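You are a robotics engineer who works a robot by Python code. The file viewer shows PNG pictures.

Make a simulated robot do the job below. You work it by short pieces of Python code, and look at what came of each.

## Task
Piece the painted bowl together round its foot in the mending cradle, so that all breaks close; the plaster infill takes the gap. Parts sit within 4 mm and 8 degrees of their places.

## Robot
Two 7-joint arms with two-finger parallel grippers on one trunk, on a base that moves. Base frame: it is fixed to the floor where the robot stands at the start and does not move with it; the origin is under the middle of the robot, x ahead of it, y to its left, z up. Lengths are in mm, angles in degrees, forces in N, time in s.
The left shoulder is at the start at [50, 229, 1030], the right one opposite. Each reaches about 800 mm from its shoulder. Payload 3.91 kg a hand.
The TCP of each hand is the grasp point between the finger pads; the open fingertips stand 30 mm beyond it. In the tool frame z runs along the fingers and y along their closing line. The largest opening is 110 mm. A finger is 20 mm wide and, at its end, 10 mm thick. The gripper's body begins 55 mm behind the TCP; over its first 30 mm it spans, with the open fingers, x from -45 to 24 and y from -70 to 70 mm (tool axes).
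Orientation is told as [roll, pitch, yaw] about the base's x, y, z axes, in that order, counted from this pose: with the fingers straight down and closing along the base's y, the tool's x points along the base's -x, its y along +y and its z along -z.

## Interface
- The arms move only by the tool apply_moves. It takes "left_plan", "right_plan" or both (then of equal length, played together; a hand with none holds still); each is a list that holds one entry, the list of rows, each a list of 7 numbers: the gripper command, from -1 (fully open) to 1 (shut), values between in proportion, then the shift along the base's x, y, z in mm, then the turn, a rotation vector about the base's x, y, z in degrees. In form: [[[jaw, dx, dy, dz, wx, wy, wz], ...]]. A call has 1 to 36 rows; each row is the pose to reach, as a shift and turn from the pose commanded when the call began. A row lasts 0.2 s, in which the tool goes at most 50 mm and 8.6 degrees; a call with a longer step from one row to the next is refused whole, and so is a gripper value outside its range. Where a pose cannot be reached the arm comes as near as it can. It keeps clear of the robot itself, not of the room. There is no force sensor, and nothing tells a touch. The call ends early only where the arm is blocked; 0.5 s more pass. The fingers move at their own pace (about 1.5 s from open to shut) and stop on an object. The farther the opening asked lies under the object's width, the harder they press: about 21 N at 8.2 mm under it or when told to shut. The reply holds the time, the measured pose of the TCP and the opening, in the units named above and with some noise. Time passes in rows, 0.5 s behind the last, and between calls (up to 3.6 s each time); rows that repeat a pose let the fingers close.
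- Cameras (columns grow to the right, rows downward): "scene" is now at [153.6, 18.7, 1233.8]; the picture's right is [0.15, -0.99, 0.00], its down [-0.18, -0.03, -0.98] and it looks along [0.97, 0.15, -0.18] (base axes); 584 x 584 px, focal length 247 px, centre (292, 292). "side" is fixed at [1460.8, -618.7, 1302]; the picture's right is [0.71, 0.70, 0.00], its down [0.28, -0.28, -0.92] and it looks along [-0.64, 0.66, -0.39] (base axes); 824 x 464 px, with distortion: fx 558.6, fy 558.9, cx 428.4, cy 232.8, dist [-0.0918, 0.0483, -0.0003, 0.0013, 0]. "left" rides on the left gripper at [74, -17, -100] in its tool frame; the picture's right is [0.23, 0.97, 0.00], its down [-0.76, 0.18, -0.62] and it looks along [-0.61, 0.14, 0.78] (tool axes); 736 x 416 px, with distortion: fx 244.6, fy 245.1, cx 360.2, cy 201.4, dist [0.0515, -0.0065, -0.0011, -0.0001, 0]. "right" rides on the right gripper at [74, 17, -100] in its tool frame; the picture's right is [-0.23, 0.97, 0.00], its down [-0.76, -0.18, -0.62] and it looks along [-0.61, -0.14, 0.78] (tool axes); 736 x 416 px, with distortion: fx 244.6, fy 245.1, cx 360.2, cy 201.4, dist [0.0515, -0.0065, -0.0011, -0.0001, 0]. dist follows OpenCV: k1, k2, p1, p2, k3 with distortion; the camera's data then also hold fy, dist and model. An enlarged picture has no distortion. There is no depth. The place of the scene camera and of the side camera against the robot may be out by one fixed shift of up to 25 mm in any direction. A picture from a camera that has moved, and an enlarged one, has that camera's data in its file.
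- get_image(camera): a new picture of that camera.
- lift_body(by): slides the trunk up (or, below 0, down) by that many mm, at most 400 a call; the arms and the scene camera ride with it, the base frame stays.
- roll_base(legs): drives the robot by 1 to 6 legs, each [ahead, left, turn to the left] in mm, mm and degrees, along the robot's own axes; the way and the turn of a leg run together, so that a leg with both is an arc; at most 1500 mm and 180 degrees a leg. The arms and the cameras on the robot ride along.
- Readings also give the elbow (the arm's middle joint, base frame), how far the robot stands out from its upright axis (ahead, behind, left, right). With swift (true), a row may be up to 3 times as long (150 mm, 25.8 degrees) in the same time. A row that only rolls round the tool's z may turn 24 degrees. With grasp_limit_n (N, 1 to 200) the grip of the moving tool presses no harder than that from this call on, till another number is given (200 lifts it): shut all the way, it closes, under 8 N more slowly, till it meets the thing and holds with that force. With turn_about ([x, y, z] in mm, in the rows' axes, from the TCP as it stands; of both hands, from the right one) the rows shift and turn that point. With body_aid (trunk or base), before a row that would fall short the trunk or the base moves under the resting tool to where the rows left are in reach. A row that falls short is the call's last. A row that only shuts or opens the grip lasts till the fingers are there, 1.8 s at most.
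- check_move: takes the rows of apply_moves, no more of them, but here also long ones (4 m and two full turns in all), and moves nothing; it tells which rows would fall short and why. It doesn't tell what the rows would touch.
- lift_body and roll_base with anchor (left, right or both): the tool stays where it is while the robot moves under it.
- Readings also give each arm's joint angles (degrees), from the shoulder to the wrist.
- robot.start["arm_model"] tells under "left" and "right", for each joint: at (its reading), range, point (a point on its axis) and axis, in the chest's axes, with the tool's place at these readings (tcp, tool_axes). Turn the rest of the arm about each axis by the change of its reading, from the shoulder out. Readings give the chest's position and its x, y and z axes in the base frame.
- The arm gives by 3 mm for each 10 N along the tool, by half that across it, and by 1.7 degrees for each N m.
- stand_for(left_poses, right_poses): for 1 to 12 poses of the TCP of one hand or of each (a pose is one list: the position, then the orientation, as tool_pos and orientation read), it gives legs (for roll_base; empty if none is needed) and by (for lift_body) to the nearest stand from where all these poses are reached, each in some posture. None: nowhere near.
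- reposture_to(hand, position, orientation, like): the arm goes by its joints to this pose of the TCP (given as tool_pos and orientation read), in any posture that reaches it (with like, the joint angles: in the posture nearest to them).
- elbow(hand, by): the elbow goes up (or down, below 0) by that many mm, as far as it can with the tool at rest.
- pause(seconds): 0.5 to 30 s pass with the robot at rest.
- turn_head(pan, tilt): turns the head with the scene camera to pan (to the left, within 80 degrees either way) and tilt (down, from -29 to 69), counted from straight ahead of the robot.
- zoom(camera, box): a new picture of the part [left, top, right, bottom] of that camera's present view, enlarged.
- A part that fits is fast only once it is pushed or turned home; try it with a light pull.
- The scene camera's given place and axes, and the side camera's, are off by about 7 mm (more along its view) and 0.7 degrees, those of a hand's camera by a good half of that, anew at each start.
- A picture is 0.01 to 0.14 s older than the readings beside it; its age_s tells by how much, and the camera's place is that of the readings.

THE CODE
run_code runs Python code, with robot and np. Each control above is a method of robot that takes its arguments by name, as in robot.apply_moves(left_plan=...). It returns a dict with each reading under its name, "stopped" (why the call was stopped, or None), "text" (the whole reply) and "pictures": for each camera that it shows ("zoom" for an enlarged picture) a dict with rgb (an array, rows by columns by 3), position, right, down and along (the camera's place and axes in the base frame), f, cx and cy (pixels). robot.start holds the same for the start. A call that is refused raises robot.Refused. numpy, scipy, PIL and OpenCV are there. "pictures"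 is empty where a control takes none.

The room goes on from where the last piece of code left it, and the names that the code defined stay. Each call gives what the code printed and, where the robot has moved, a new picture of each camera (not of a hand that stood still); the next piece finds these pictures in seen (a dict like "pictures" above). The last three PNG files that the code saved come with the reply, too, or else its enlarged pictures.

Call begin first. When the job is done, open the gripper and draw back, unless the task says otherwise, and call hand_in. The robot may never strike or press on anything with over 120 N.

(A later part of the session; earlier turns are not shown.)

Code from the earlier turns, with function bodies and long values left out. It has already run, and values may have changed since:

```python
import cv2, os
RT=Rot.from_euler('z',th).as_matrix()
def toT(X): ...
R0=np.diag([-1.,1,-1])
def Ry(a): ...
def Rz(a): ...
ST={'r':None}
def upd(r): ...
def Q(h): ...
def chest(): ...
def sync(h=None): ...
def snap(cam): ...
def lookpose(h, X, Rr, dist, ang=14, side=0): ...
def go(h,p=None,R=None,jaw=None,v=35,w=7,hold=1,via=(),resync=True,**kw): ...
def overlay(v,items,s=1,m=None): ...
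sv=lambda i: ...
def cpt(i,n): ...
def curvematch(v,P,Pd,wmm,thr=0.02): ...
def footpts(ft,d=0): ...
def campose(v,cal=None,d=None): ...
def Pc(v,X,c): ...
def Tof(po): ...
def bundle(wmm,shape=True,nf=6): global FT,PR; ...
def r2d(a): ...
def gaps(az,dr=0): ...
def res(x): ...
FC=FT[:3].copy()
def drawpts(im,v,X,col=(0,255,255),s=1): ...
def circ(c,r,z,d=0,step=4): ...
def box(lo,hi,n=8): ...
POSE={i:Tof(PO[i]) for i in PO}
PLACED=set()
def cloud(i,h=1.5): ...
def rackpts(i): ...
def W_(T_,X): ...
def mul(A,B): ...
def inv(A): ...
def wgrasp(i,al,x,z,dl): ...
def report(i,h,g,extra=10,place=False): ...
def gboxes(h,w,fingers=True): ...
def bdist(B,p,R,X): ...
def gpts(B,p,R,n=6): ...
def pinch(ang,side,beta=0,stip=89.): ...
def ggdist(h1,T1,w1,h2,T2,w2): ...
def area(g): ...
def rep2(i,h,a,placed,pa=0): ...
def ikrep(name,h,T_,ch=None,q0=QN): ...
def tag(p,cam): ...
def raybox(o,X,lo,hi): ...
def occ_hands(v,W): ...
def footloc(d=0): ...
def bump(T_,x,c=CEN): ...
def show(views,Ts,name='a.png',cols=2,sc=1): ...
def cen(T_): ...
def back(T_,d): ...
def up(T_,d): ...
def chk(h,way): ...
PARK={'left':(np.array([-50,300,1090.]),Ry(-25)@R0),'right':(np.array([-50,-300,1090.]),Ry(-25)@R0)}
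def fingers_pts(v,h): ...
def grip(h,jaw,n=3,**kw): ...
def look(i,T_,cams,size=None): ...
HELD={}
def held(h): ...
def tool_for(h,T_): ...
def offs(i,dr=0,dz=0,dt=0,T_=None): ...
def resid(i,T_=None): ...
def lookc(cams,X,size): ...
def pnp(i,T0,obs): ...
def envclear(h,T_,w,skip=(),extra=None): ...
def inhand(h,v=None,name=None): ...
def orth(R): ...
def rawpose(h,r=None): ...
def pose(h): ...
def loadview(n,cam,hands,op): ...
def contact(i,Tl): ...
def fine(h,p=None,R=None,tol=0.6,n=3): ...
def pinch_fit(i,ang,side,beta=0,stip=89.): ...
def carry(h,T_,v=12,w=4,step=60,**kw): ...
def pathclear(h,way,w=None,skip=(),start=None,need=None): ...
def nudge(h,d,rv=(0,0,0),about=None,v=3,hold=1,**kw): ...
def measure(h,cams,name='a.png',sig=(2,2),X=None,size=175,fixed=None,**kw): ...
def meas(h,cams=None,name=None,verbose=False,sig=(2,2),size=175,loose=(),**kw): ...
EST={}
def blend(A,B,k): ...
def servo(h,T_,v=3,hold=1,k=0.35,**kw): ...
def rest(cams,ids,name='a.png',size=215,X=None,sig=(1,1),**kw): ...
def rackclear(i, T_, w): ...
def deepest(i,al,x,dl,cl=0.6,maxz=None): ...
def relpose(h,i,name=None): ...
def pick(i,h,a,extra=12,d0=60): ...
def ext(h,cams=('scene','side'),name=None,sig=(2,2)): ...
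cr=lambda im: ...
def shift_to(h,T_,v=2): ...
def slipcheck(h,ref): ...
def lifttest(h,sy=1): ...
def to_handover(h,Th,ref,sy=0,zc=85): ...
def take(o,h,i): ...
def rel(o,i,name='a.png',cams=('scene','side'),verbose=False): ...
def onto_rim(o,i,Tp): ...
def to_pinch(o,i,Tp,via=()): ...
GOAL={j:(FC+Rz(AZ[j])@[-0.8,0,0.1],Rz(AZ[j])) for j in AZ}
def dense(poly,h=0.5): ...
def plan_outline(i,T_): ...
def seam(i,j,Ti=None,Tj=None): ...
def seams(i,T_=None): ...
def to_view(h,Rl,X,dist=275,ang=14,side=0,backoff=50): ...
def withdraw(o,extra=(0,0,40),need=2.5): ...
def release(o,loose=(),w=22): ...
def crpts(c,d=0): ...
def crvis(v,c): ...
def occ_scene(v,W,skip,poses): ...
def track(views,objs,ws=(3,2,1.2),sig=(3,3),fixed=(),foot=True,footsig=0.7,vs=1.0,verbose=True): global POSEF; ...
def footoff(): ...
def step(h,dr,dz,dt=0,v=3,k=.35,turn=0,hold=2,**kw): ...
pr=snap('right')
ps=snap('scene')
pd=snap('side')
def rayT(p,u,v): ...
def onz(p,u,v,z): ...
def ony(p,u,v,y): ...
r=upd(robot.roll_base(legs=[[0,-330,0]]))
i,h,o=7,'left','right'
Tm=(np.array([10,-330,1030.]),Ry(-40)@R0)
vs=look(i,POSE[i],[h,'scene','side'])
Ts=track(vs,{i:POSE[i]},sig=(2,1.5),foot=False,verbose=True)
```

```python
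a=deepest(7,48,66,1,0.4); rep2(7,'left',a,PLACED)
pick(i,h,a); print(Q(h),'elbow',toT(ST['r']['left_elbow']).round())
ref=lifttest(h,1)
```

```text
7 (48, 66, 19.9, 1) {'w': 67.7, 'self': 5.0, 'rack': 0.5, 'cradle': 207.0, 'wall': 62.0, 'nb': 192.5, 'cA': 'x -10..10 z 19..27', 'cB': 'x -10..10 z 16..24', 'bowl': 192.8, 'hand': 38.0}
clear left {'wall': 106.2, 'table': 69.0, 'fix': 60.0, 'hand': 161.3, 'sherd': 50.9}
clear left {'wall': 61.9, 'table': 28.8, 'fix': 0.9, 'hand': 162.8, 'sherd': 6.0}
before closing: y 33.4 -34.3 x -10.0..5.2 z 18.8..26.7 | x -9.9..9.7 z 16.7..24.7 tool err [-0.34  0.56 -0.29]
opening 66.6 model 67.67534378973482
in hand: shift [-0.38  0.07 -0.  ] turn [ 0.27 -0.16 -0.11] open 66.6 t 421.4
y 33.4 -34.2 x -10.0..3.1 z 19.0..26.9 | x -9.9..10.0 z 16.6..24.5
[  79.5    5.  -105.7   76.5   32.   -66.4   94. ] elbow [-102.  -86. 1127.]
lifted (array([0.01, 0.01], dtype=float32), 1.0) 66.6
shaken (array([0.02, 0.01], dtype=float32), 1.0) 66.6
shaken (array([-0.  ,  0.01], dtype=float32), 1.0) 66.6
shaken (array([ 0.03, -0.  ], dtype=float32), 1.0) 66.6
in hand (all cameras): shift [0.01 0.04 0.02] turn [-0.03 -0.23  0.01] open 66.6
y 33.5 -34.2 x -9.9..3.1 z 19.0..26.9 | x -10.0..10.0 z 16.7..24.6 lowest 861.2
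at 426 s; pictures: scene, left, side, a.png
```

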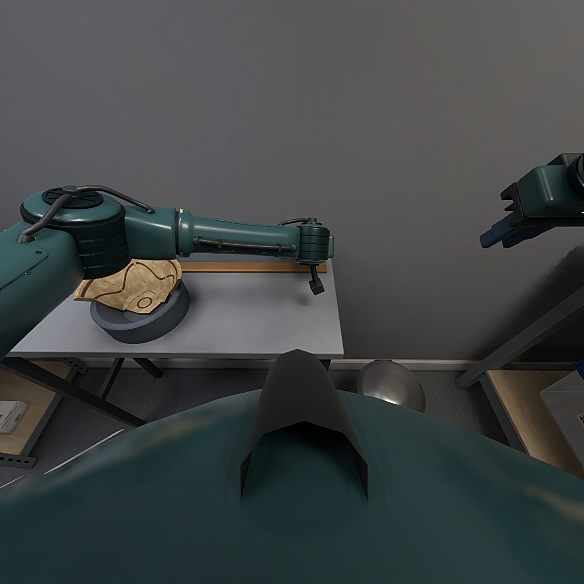

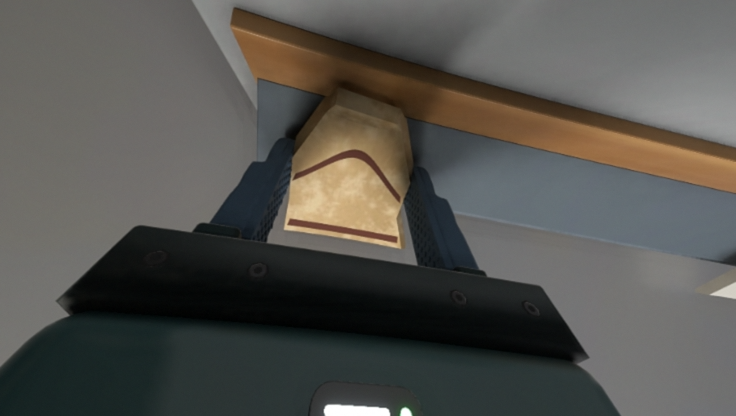

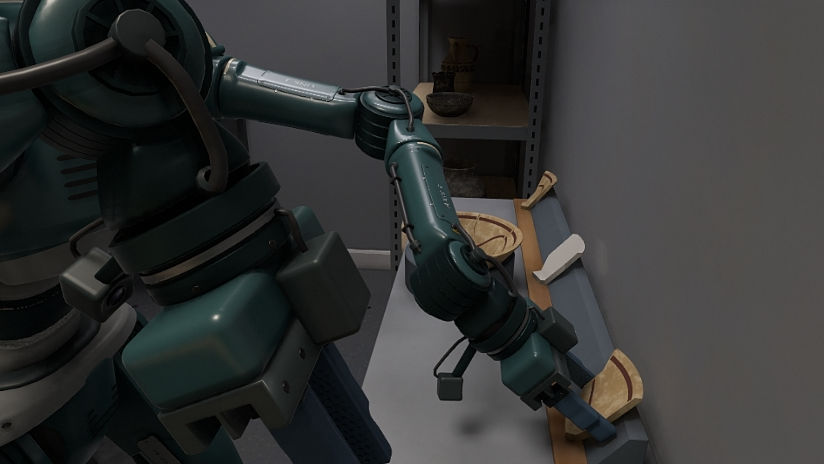

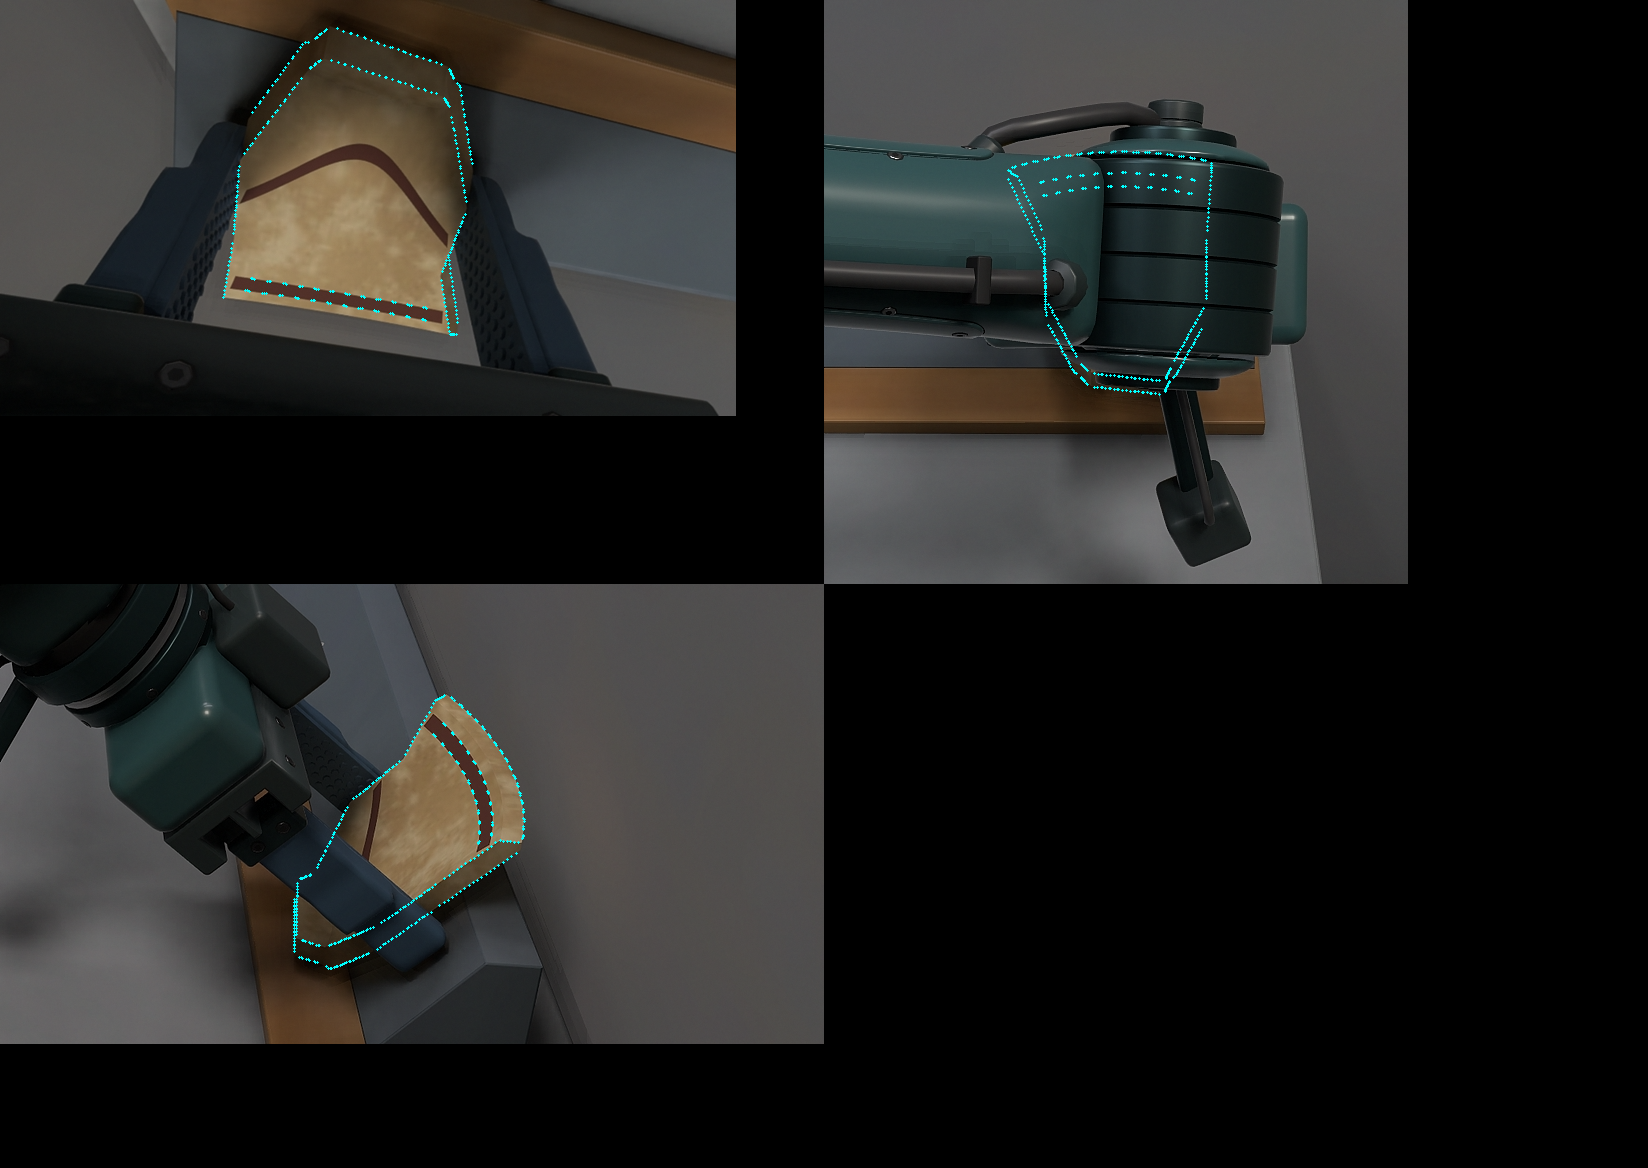

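```python
Tw=inv(HELD[h][1]); Tp=pinch_fit(i,0,-1,0)
print('hands',ggdist(h,Tw,67,o,Tp,28),ggdist(h,Tw,82,o,Tp,8))
for yaw in(-70,-80,-90):
  for dz in(20,):
    Th=(FC+[-5,-275,dz],Rz(yaw))
    print(yaw,dz,envclear(h,mul(Th,Tw),80,skip=[i]),envclear(o,mul(Th,Tp),28,skip=[i]))
    ikrep('give',h,mul(Th,Tw),q0=Q(h));ikrep('take',o,mul(Th,Tp),q0=Q(o));ikrep('take back',o,up(back(mul(Th,Tp),100),10),q0=Q(o))
c=chest()
for dx in(0,-40,-80):
    ikrep('place %d'%dx,o,mul(GOAL[7],Tp),(np.array([c[0][0]+dx,3,c[0][2]]),c[1]),q0=Q(o))
```

```text
pinch turn [-0.1  -0.01] width 7.66
hands 29.954558294378128 36.51068860611092
-70 20 {'wall': 162.7, 'table': 56.5, 'cradle': 91.7, 'rack': 69.4, 's3': 95.4} {'wall': 99.4, 'table': 76.1, 'cradle': 249.5, 'rack': 97.6, 's3': 235.3}
give           l [ 102.   30. -131.  107.   67.   -7.   26.] err 0.0 marg 16 elbow [-133.   47. 1236.] wrist [ -42. -179. 1060.]
take           r [ 70.  30. -74.  83. 106. -75.  26.] err 0.0 marg 40 elbow [-137. -693. 1102.] wrist [  70. -476. 1114.]
take back      r [ 81.  36. -73.  80. 115. -85.  24.] err 0.0 marg 30 elbow [-140. -719. 1153.] wrist [  91. -533. 1203.]
-80 20 {'wall': 164.2, 'table': 56.5, 'cradle': 80.3, 'rack': 75.1, 's3': 78.6} {'wall': 144.6, 'table': 76.1, 'cradle': 253.4, 'rack': 110.4, 's3': 239.5}
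give           l [ 108.   25. -139.  104.   13.    8.   79.] err 0.0 marg 8 elbow [-128.   23. 1263.] wrist [ -25. -174. 1060.]
take           r [ 70.  36. -76.  94. 102. -67.  40.] err 0.0 marg 48 elbow [-154. -721. 1104.] wrist [  33. -486. 1114.]
take back      r [ 79.  44. -72.  94. 112. -77.  38.] err 0.0 marg 38 elbow [-166. -754. 1151.] wrist [  44. -546. 1203.]
-90 20 {'wall': 166.5, 'table': 56.5, 'cradle': 73.7, 'rack': 82.4, 's3': 66.1} {'wall': 189.6, 'table': 76.1, 'cradle': 255.7, 'rack': 125.0, 's3': 242.3}
give           l [ 102.   28. -132.  100.  -17.   19.   98.] err 0.0 marg 15 elbow [-129.   39. 1237.] wrist [  -9. -172. 1060.]
take           r [ 70.  41. -79. 103.  95. -59.  56.] err 0.0 marg 41 elbow [-167. -742. 1111.] wrist [  -5. -489. 1114.]
take back      r [ 80.  51. -74. 106. 108. -68.  52.] err 0.0 marg 38 elbow [-191. -781. 1157.] wrist [  -5. -550. 1203.]
place 0        r [ 67.  54. -83. 121.  74. -49.  89.] err 0.0 marg 23 elbow [-218. -465. 1115.] wrist [ -82. -197. 1094.]
place -40      r [ 69.  51. -82. 112.  79. -50.  82.] err 0.0 marg 32 elbow [-242. -451. 1115.] wrist [ -82. -197. 1094.]
place -80      r [ 69.  46. -81. 103.  84. -51.  75.] err 0.0 marg 41 elbow [-265. -435. 1112.] wrist [ -82. -197. 1094.]
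at 426 s; pictures: none, as the robot has not moved
```

```python
for yaw,dx,dy in((-55,-35,-290),(-60,-25,-290),(-65,-15,-295),(-70,-5,-300),(-80,10,-300),(-90,20,-300)):
    Th=(FC+[dx,dy,20],Rz(yaw))
    print(yaw,dx,dy,cen(Th).round(),envclear(h,mul(Th,Tw),80,skip=[i]),envclear(o,up(back(mul(Th,Tp),100),10),28,skip=[i]))
    ikrep('give',h,mul(Th,Tw),q0=Q(h));ikrep('take',o,mul(Th,Tp),q0=Q(o))
print([ (j['range']) for j in robot.start['arm_model']['left']['joints']] if 'joints' in robot.start['arm_model']['left'] else robot.start['arm_model']['left'])
```

```text
-55 -35 -290 [   5. -341.  923.] {'wall': 183.5, 'table': 56.5, 'cradle': 141.9, 'rack': 86.9, 's3': 122.4} {'wall': 34.5, 'table': 165.3, 'cradle': 331.5, 'rack': 155.7, 's3': 310.2}
give           l [ 70.  38. -93. 117.  40. -42.  40.] err 0.0 marg 27 elbow [-167.   82. 1100.] wrist [ -94. -207. 1060.]
take           r [ 73.  26. -76.  76. 111. -84.  11.] err 0.0 marg 31 elbow [-126. -673. 1110.] wrist [  91. -464. 1114.]
-60 -25 -290 [  10. -345.  923.] {'wall': 176.4, 'table': 56.5, 'cradle': 128.3, 'rack': 80.3, 's3': 121.9} {'wall': 47.7, 'table': 165.3, 'cradle': 337.7, 'rack': 156.8, 's3': 316.5}
give           l [ 73.  38. -95. 114.  49. -37.  30.] err 0.0 marg 30 elbow [-163.   81. 1112.] wrist [ -77. -202. 1060.]
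take           r [ 72.  28. -75.  78. 109. -81.  16.] err 0.0 marg 34 elbow [-131. -684. 1107.] wrist [  85. -475. 1114.]
-65 -15 -295 [  15. -352.  923.] {'wall': 169.9, 'table': 56.5, 'cradle': 120.7, 'rack': 74.5, 's3': 117.9} {'wall': 62.4, 'table': 165.3, 'cradle': 347.6, 'rack': 158.5, 's3': 326.8}
give           l [ 76.  37. -98. 110.  58. -32.  21.] err 0.0 marg 34 elbow [-154.   75. 1125.] wrist [ -59. -203. 1060.]
take           r [ 71.  31. -74.  81. 108. -79.  20.] err 0.0 marg 36 elbow [-139. -697. 1106.] wrist [  78. -489. 1114.]
-70 -5 -300 [  19. -360.  923.] {'wall': 162.7, 'table': 56.5, 'cradle': 115.1, 'rack': 69.3, 's3': 115.1} {'wall': 78.5, 'table': 165.3, 'cradle': 356.8, 'rack': 161.3, 's3': 336.2}
give           l [  87.   33. -111.  106.   71.  -22.   13.] err 0.0 marg 36 elbow [-137.   59. 1169.] wrist [ -42. -204. 1060.]
take           r [ 70.  34. -74.  84. 107. -76.  24.] err 0.0 marg 39 elbow [-146. -710. 1105.] wrist [  70. -501. 1114.]
-80 10 -300 [  22. -363.  923.] {'wall': 149.2, 'table': 56.5, 'cradle': 101.8, 'rack': 64.1, 's3': 94.2} {'wall': 119.0, 'table': 165.3, 'cradle': 363.0, 'rack': 170.4, 's3': 342.6}
give           l [ 107.   20. -138.   99.   13.    9.   82.] err 0.0 marg 9 elbow [-117.   -2. 1260.] wrist [ -10. -199. 1060.]
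take           r [ 69.  38. -74.  90. 104. -69.  35.] err 0.0 marg 46 elbow [-158. -729. 1105.] wrist [  48. -511. 1114.]
-90 20 -300 [  20. -364.  923.] {'wall': 141.5, 'table': 56.5, 'cradle': 97.2, 'rack': 63.6, 's3': 85.4} {'wall': 164.6, 'table': 165.3, 'cradle': 364.6, 'rack': 178.5, 's3': 344.8}
give           l [ 100.   24. -128.   92.  -19.   22.  102.] err 0.0 marg 19 elbow [-117.   15. 1226.] wrist [  16. -197. 1060.]
take           r [ 70.  42. -76.  98.  99. -62.  49.] err 0.0 marg 46 elbow [-170. -747. 1110.] wrist [  20. -514. 1114.]
{'at': [-17.46, 143.89, 41.46, 95.74, 141.58, -93.99, 36.35], 'range': [[-66.0, 170.0], [-23.0, 147.0], [-147.0, 147.0], [2.0, 144.0], [-164.0, 164.0], [-115.0, 115.0], [-172.0, 172.0]], 'point': [[50.0, 164.6, 0.0], [50.0, 229.0, 0.0], [72.5, 283.8, 71.7], [141.8, 401.0, 241.9], [225.4, 354.9, 264.2], [389.3, 234.3, 278.4], [389.3, 234.3, 223.4]], 'axis': [[0.0, -1.0, 0.0], [0.9539, 0.0, -0.3], [-0.2424, -0.5893, -0.7707], [0.4991, 0.6055, -0.6199], [-0.8036, 0.5911, -0.0696], [-0.5926, -0.8055, -0.0001], [-0.0001, 0.0, 1.0]], 'slides': [False, False, False, False, False, False, False], 'tcp': [389.4, 234.3, 88.4], 'tool_axes': [[-1.0, -0.0002, -0.0001], [-0.0002, 1.0, 0.0], [0.0001, 0.0, -1.0]]}
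at 426 s; pictures: none, as the robot has not moved
```

```python
Th=(FC+[-30,-290,22],Rz(-62))
to_handover(h,Th,ref,1,zc=30); print(Q(h),'elbow',toT(ST['r']['left_elbow']).round())
e=to_pinch(o,i,Tp)
```

```text
clear left {'wall': 69.5, 'table': 41.6, 'fix': 14.4, 'hand': 174.6, 'load-fix': 12.8, 'load-table': 21.0, 'load-hand': 318.2}
clear left {'wall': 84.5, 'table': 58.5, 'fix': 36.6, 'hand': 170.9, 'load-fix': 29.6, 'load-table': 37.9, 'load-hand': 242.7, 'sherd': 123.2}
(array([-0.01, -0.  ], dtype=float32), 1.0) (array([ 0.01, -0.01], dtype=float32), 1.0) (array([ 0.06, -0.06], dtype=float32), 0.99) (array([ 0.04, -0.08], dtype=float32), 0.99) 
seen - expected [ 0.35  0.2  -0.33]
[  94.    32.1 -121.2  113.7   35.6  -22.5   58.2] elbow [-136.   52. 1204.]
clear right {'wall': 61.7, 'table': 110.3, 'fix': 124.3, 'hand': 60.3, 'sherd': 22.6}
every row is in reach
clear right {'wall': 81.7, 'table': 77.1, 'fix': 108.2, 'hand': 29.7, 'sherd': 10.1}
in line with the pads: y -2.0..5.9, z from 52.4
in line with the pads: y -6.9..0.8, z from 16.7
in line with the pads: y -4.7..3.0, z from 6.6
in line with the pads: y -4.7..3.1, z from 7.0
pinch error [ 0.62 -0.8  -0.27] [ 0.11 -0.19 -0.29] q [ 85.9  31.2 -98.   81.4 126.  -68.1  12. ]
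at 442 s; pictures: scene, right, left, side, a.png
```

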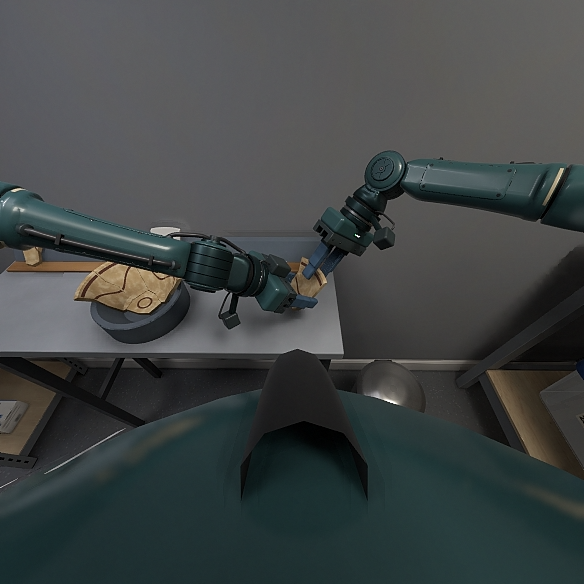

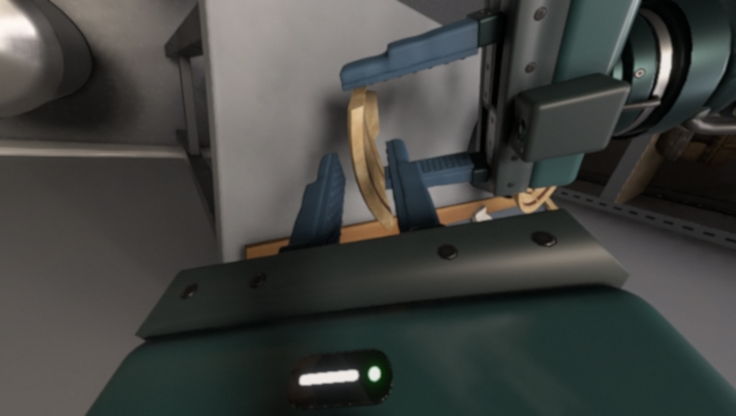

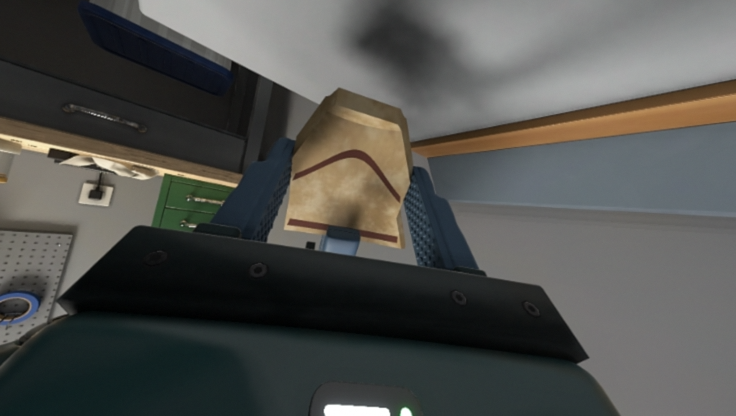

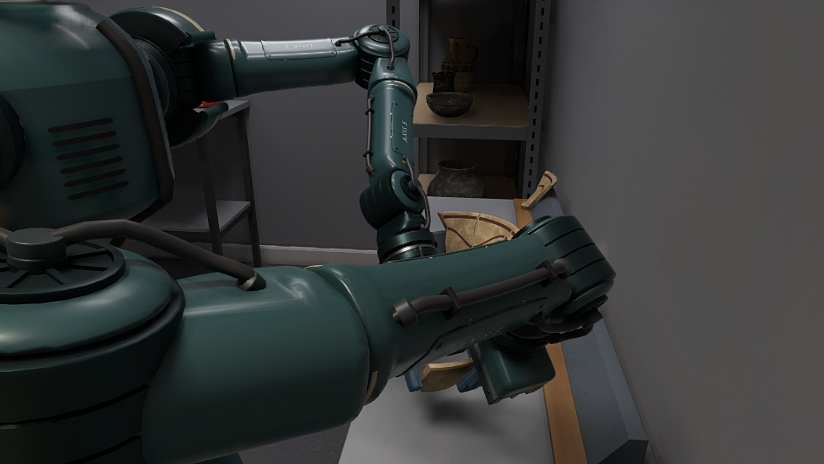

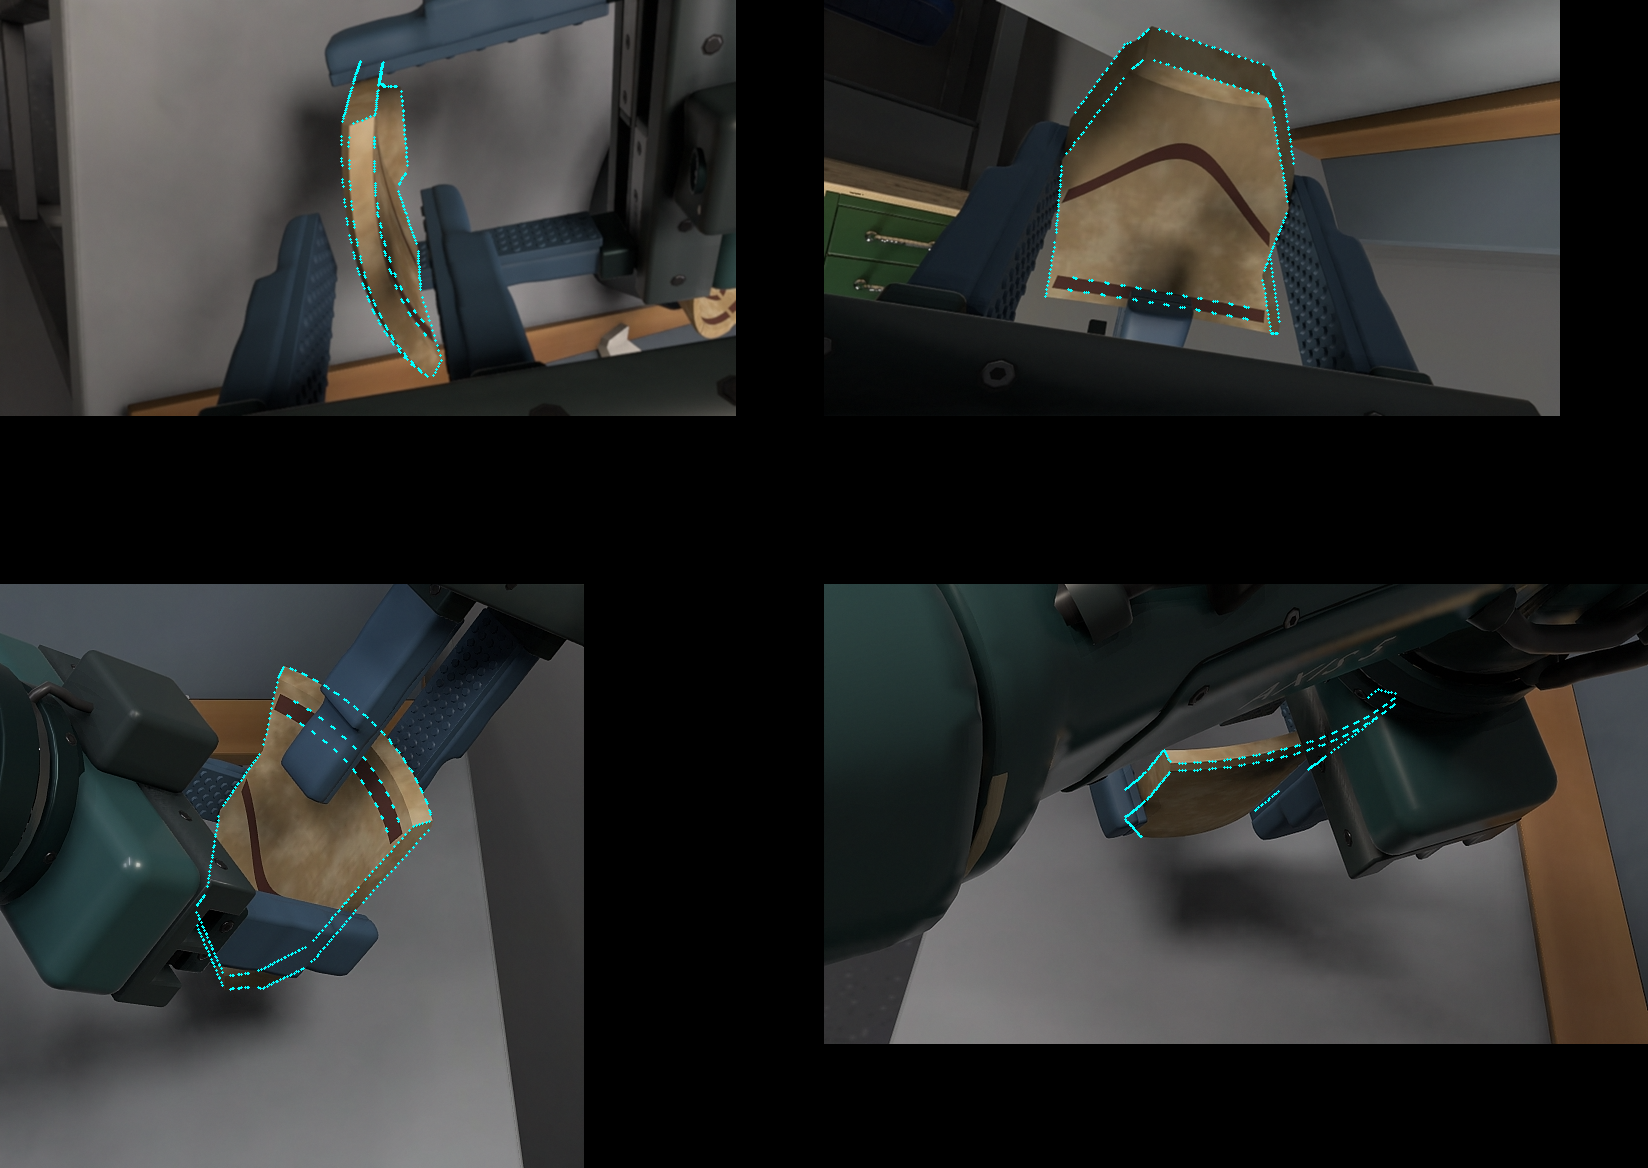

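```python
if e<2.5: take(o,h,i)
p,R=pose(h);Pk=(PARK[h][0]+[0,-330,0],PARK[h][1]);way=[(p-R[:,2]*50,R),(p-R[:,2]*60+[0,0,70],R),Pk]
pathclear(h,way[:1],need=3);pathclear(h,way[1:],start=way[0],w=110,need=10);chk(h,way)
go(h,*way[0],v=10);go(h,*way[2],via=[way[1]],v=25,jaw=-1)
print(Q(h));ext(o,cams=('scene','side'),name='a.png');refo=snap(o)['rgb']
Tc=(FC+[0,-190,35],Rz(-95));c=chest()
for dy in(0,160,330): ikrep('anchor %d'%dy,o,tool_for(o,Tc),(c[0]+[-40*dy/330,dy,0],c[1]),q0=Q(o))
pathclear(o,[tool_for(o,Tc)],need=10)
```

```text
pinch 7.7 giver 66.6 66.6
in line with the pads: y -4.1..3.7, z from 6.8
pinch now 7.7
clear left {'wall': 187.7, 'table': 64.0, 'fix': 93.7, 'hand': 34.5, 'sherd': 6.1}
clear left {'wall': 189.7, 'table': 101.7, 'fix': 121.5, 'hand': 59.5, 'sherd': 49.3}
every row is in reach
[ 133.6   73.9 -122.3  130.4   84.8  -75.6   55.3]
in hand (all cameras): shift [-0.25 -0.06  0.48] turn [-0.01  0.01  0.2 ] open 7.7
anchor 0       r [ 77.  29. -85. 102.  88. -54.  74.] err 0.0 marg 42 elbow [-127. -683. 1128.] wrist [ -18. -403. 1129.]
anchor 160     r [ 71.  52. -77. 104. 101. -61.  50.] err 0.0 marg 40 elbow [-222. -623. 1129.] wrist [ -18. -403. 1129.]
anchor 330     r [ 67.  65. -70.  89. 115. -73.  21.] err 0.0 marg 42 elbow [-303. -497. 1141.] wrist [ -18. -403. 1129.]
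clear right {'wall': 103.5, 'table': 84.7, 'fix': 113.4, 'hand': 161.2, 'load-fix': 101.3, 'load-table': 38.5, 'load-hand': 187.1, 'sherd': 167.2}
at 452 s; pictures: scene, right, left, side, a.png
```

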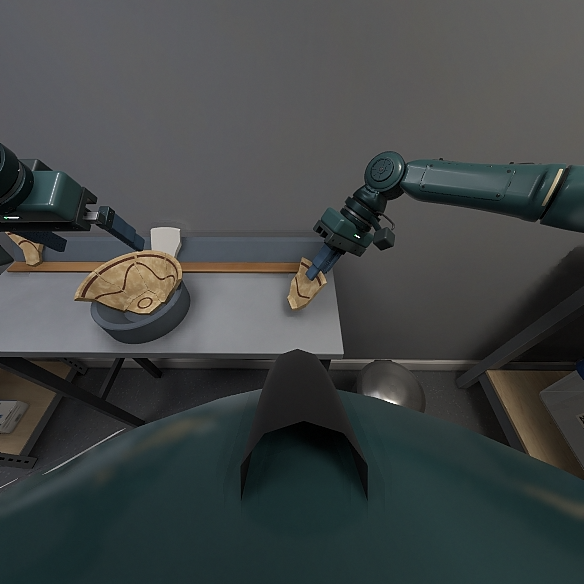

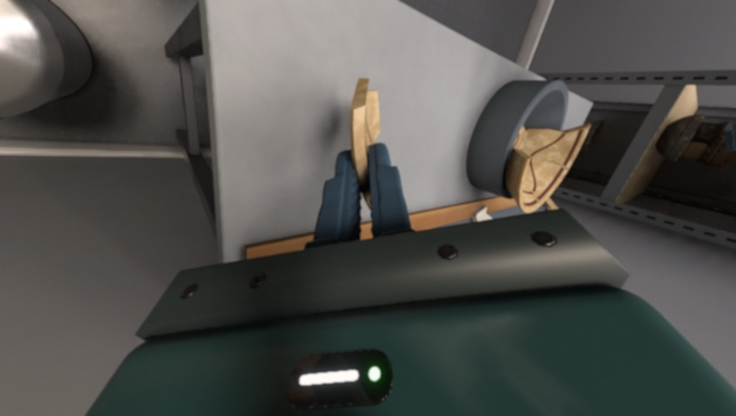

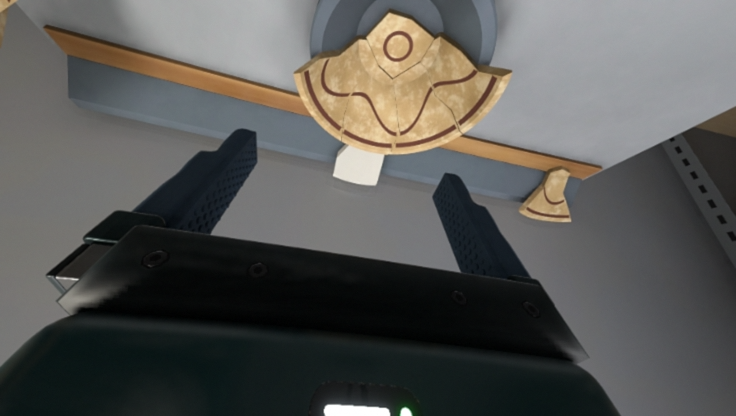

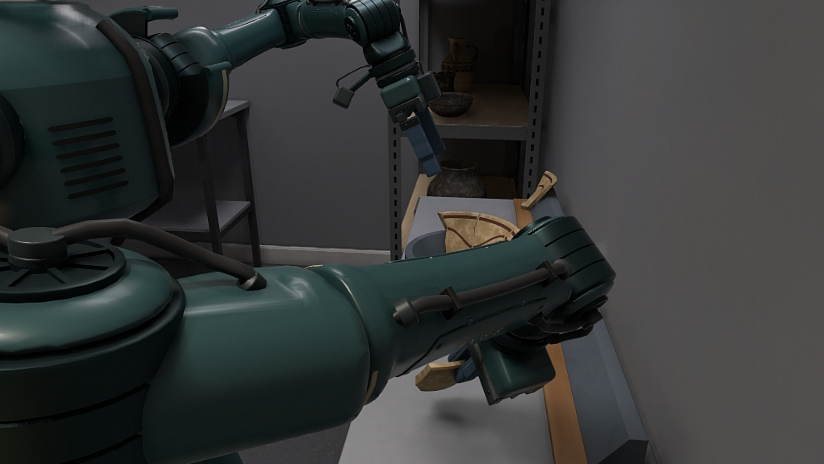

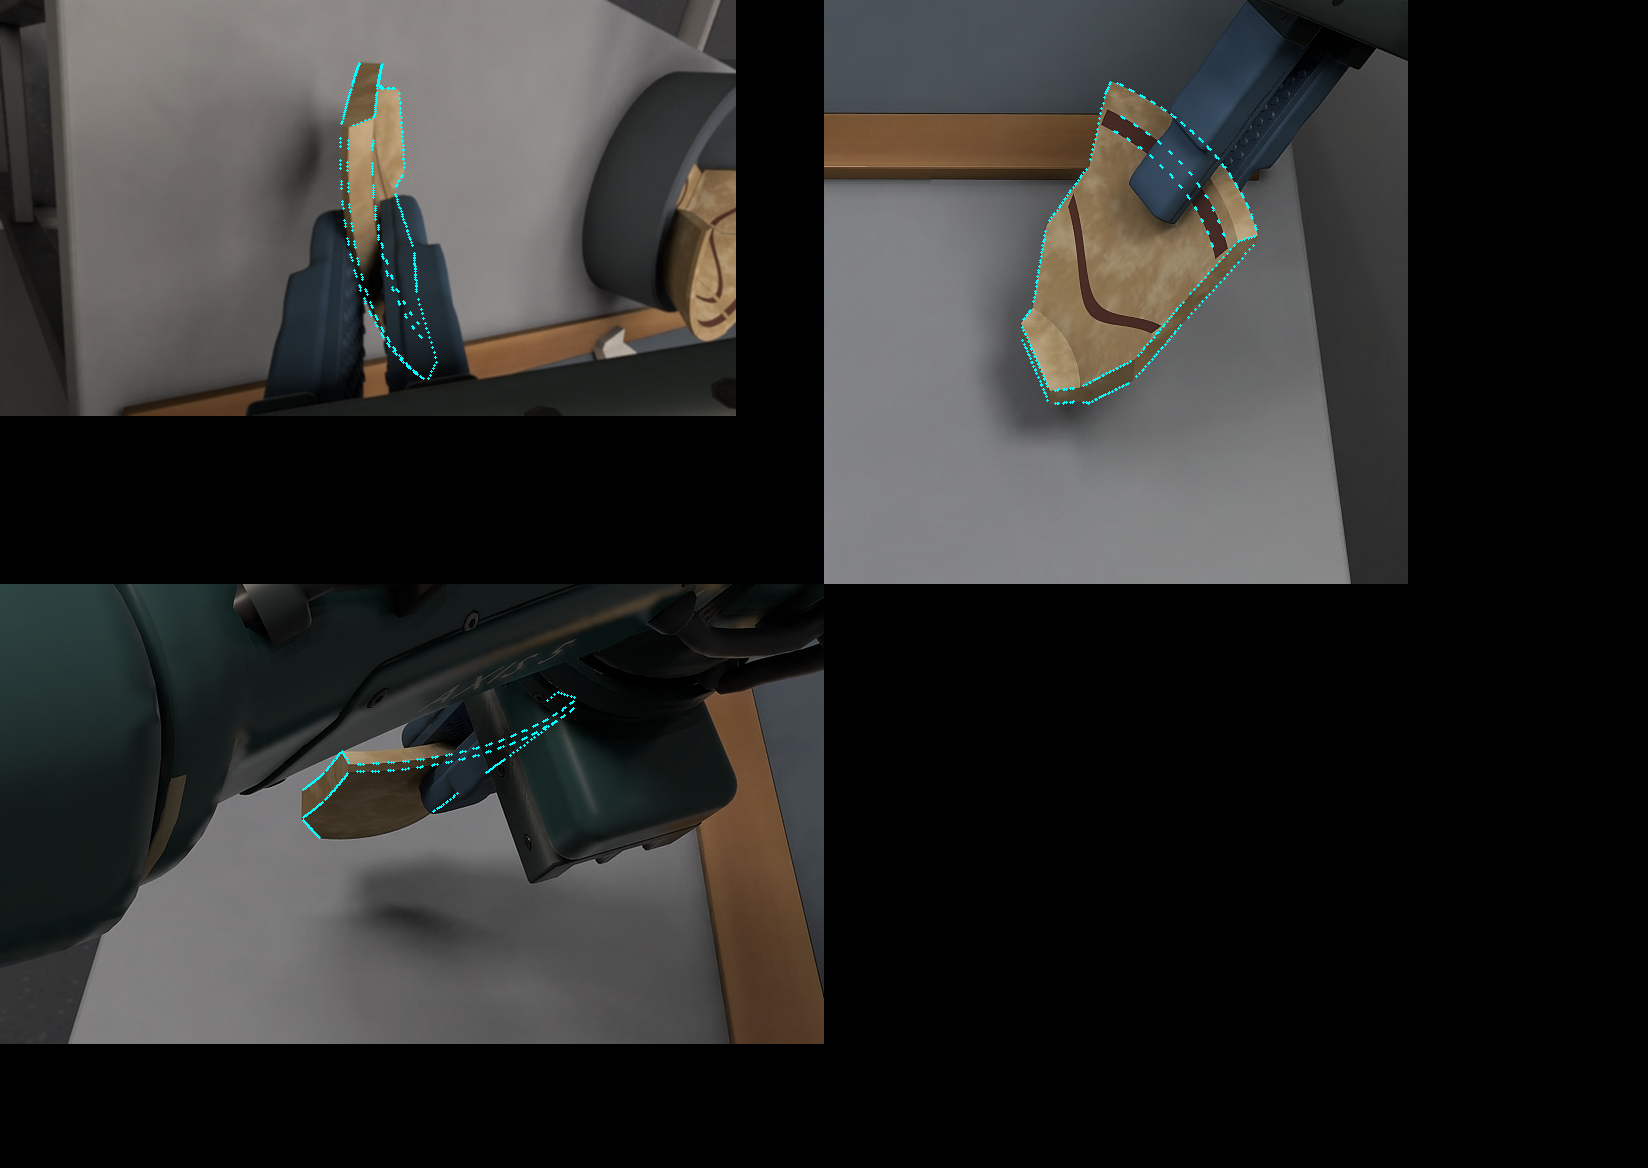

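```python
carry(o,tool_for(o,Tc),v=12);print(slipcheck(o,refo))
r=upd(robot.roll_base(legs=[[-30,330,0]],anchor='right'));sync();print(r['text']);print(chest()[0],pose('left')[0],pose('right')[0],slipcheck(o,refo))
POSE[i]=held(o);print(cen(POSE[i]))
```

```text
(array([-0.02,  0.26], dtype=float32), 0.96)
clock: 461.4
left_tool_pos: [675.5, 184.8, 1089.7]
left_orientation: [0.0, -25.0, 38.9]
left_opening: 109.6
left_joint angles: [132.6, 73.9, -122.8, 130.8, 83.4, -74.7, 55.8]
left_elbow: [318.0, 188.7, 1258.6]
right_tool_pos: [1101.7, -226.9, 974.6]
right_orientation: [37.5, -0.4, 34.3]
right_opening: 7.7
right_joint angles: [88.0, 67.5, -100.6, 90.2, 126.1, -63.1, 14.9]
right_elbow: [1013.1, -571.9, 1193.1]
trunk travel left (down, up): [-419.0, 84.0]
robot x, y, heading: [544.2, -299.4, 38.9]
stands out: [518.0, 295.0, 589.0, 568.0]
chest position: [545.3, -298.4, 1199.9]
chest axes: [[0.7737, 0.6336, 0.0004], [-0.6336, 0.7737, 0.0], [-0.0003, -0.0002, 1.0]]
head pan, tilt: [0.0, 50.1]
[-483.38    3.53 1199.9 ] [ -75.59  293.51 1090.14] [ -10.42 -295.11  974.87] (array([0.07, 0.13], dtype=float32), 0.98)
[  -7.36 -261.36  933.87]
at 461 s; pictures: scene, right, left, side
```

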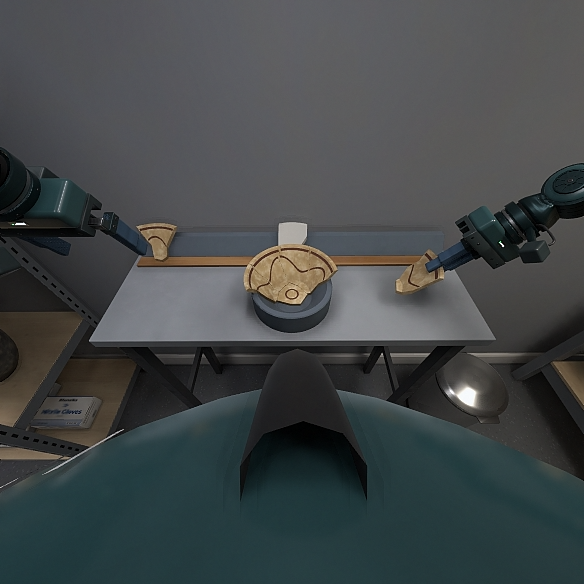

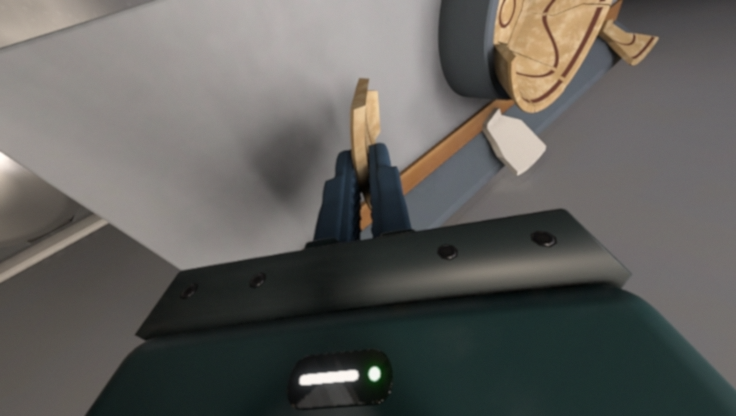

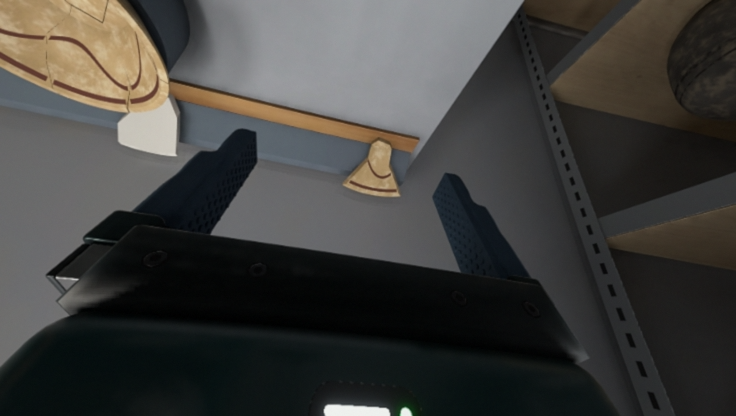

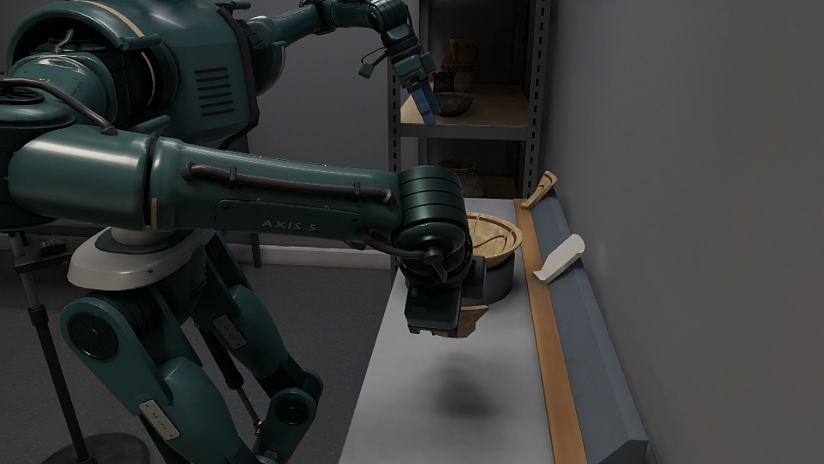

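```python
X=cen(GOAL[i])*0.62+FC*0.38
Rl=Rz(-80)@Ry(-28)@R0;Tv=(lookpose(h,X,Rl,280,14,0),Rl);ikrep('view',h,Tv,q0=Q(h));chk(h,[Tv]);pathclear(h,[Tv],need=10);go(h,*Tv,v=25);print(Q(h))
way=[tool_for(o,T_) for T_ in((Tc[0]+[0,30,50],Tc[1]),offs(i,25,80,-10),offs(i,7,42,-6))]
pathclear(o,way,need=4);chk(o,way)
for T_,v in zip(way,(12,12,7)): carry(o,T_,v=v)
POSE[i]=held(o);meas(o,verbose=True,sig=(3,2),name='b.png'); EST.pop(o,None);print(Q(o))
```

```text
view           l [ 87.  36. -84. 101.  96. -68. -15.] err 0.0 marg 43 elbow [-168.  395. 1189.] wrist [ -27.  131. 1214.]
every row is in reach
clear left {'wall': 168.6, 'table': 165.7, 'fix': 110.1, 'hand': 283.4, 'sherd': 82.9}
[ 105.3   34.4 -107.1  101.2  110.3  -52.8  -19.5]
clear right {'wall': 193.6, 'table': 102.4, 'fix': 50.5, 'hand': 85.4, 'sherd': 47.4, 'load-fix': 18.9, 'load-table': 55.8, 'load-hand': 77.1, 'load-sherd': 16.5}
every row is in reach
   left [ 1.11 -0.78 -0.71 -0.05 -0.    0.04]  7:82/100 2:84/93 3:86/96 5:57/60 6:2/5 foot:74/81 cradle:25/25
   scene [-0.18 -0.06 -0.02 -0.    0.    0.  ]  7:85/88 2:60/69 3:52/59 5:20/25 6:41/49 foot:80/86 cradle:70/71
   side [ 0.18 -0.01 -0.   -0.    0.01  0.  ]  7:48/50 2:48/59 3:60/66 5:58/67 6:61/70 foot:33/36 cradle:65/65
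 obj 7 moved [-1.16 -0.89 -0.9  -0.17  0.08 -0.36] sd [0.07 0.09 0.08 0.1  0.09 0.11]
 foot at [-1.65 -0.67 -0.47] [0.06 0.06 0.32]
  s7 off: [ 6.61 -5.   42.81] [-0.21  0.03 -0.29] unexpected [ 1.26 -0.74 -0.9 ] open 7.7
[  95.4   51.2 -109.   116.8   89.4  -37.8   85.3]
at 473 s; pictures: scene, right, left, side, b.png
```

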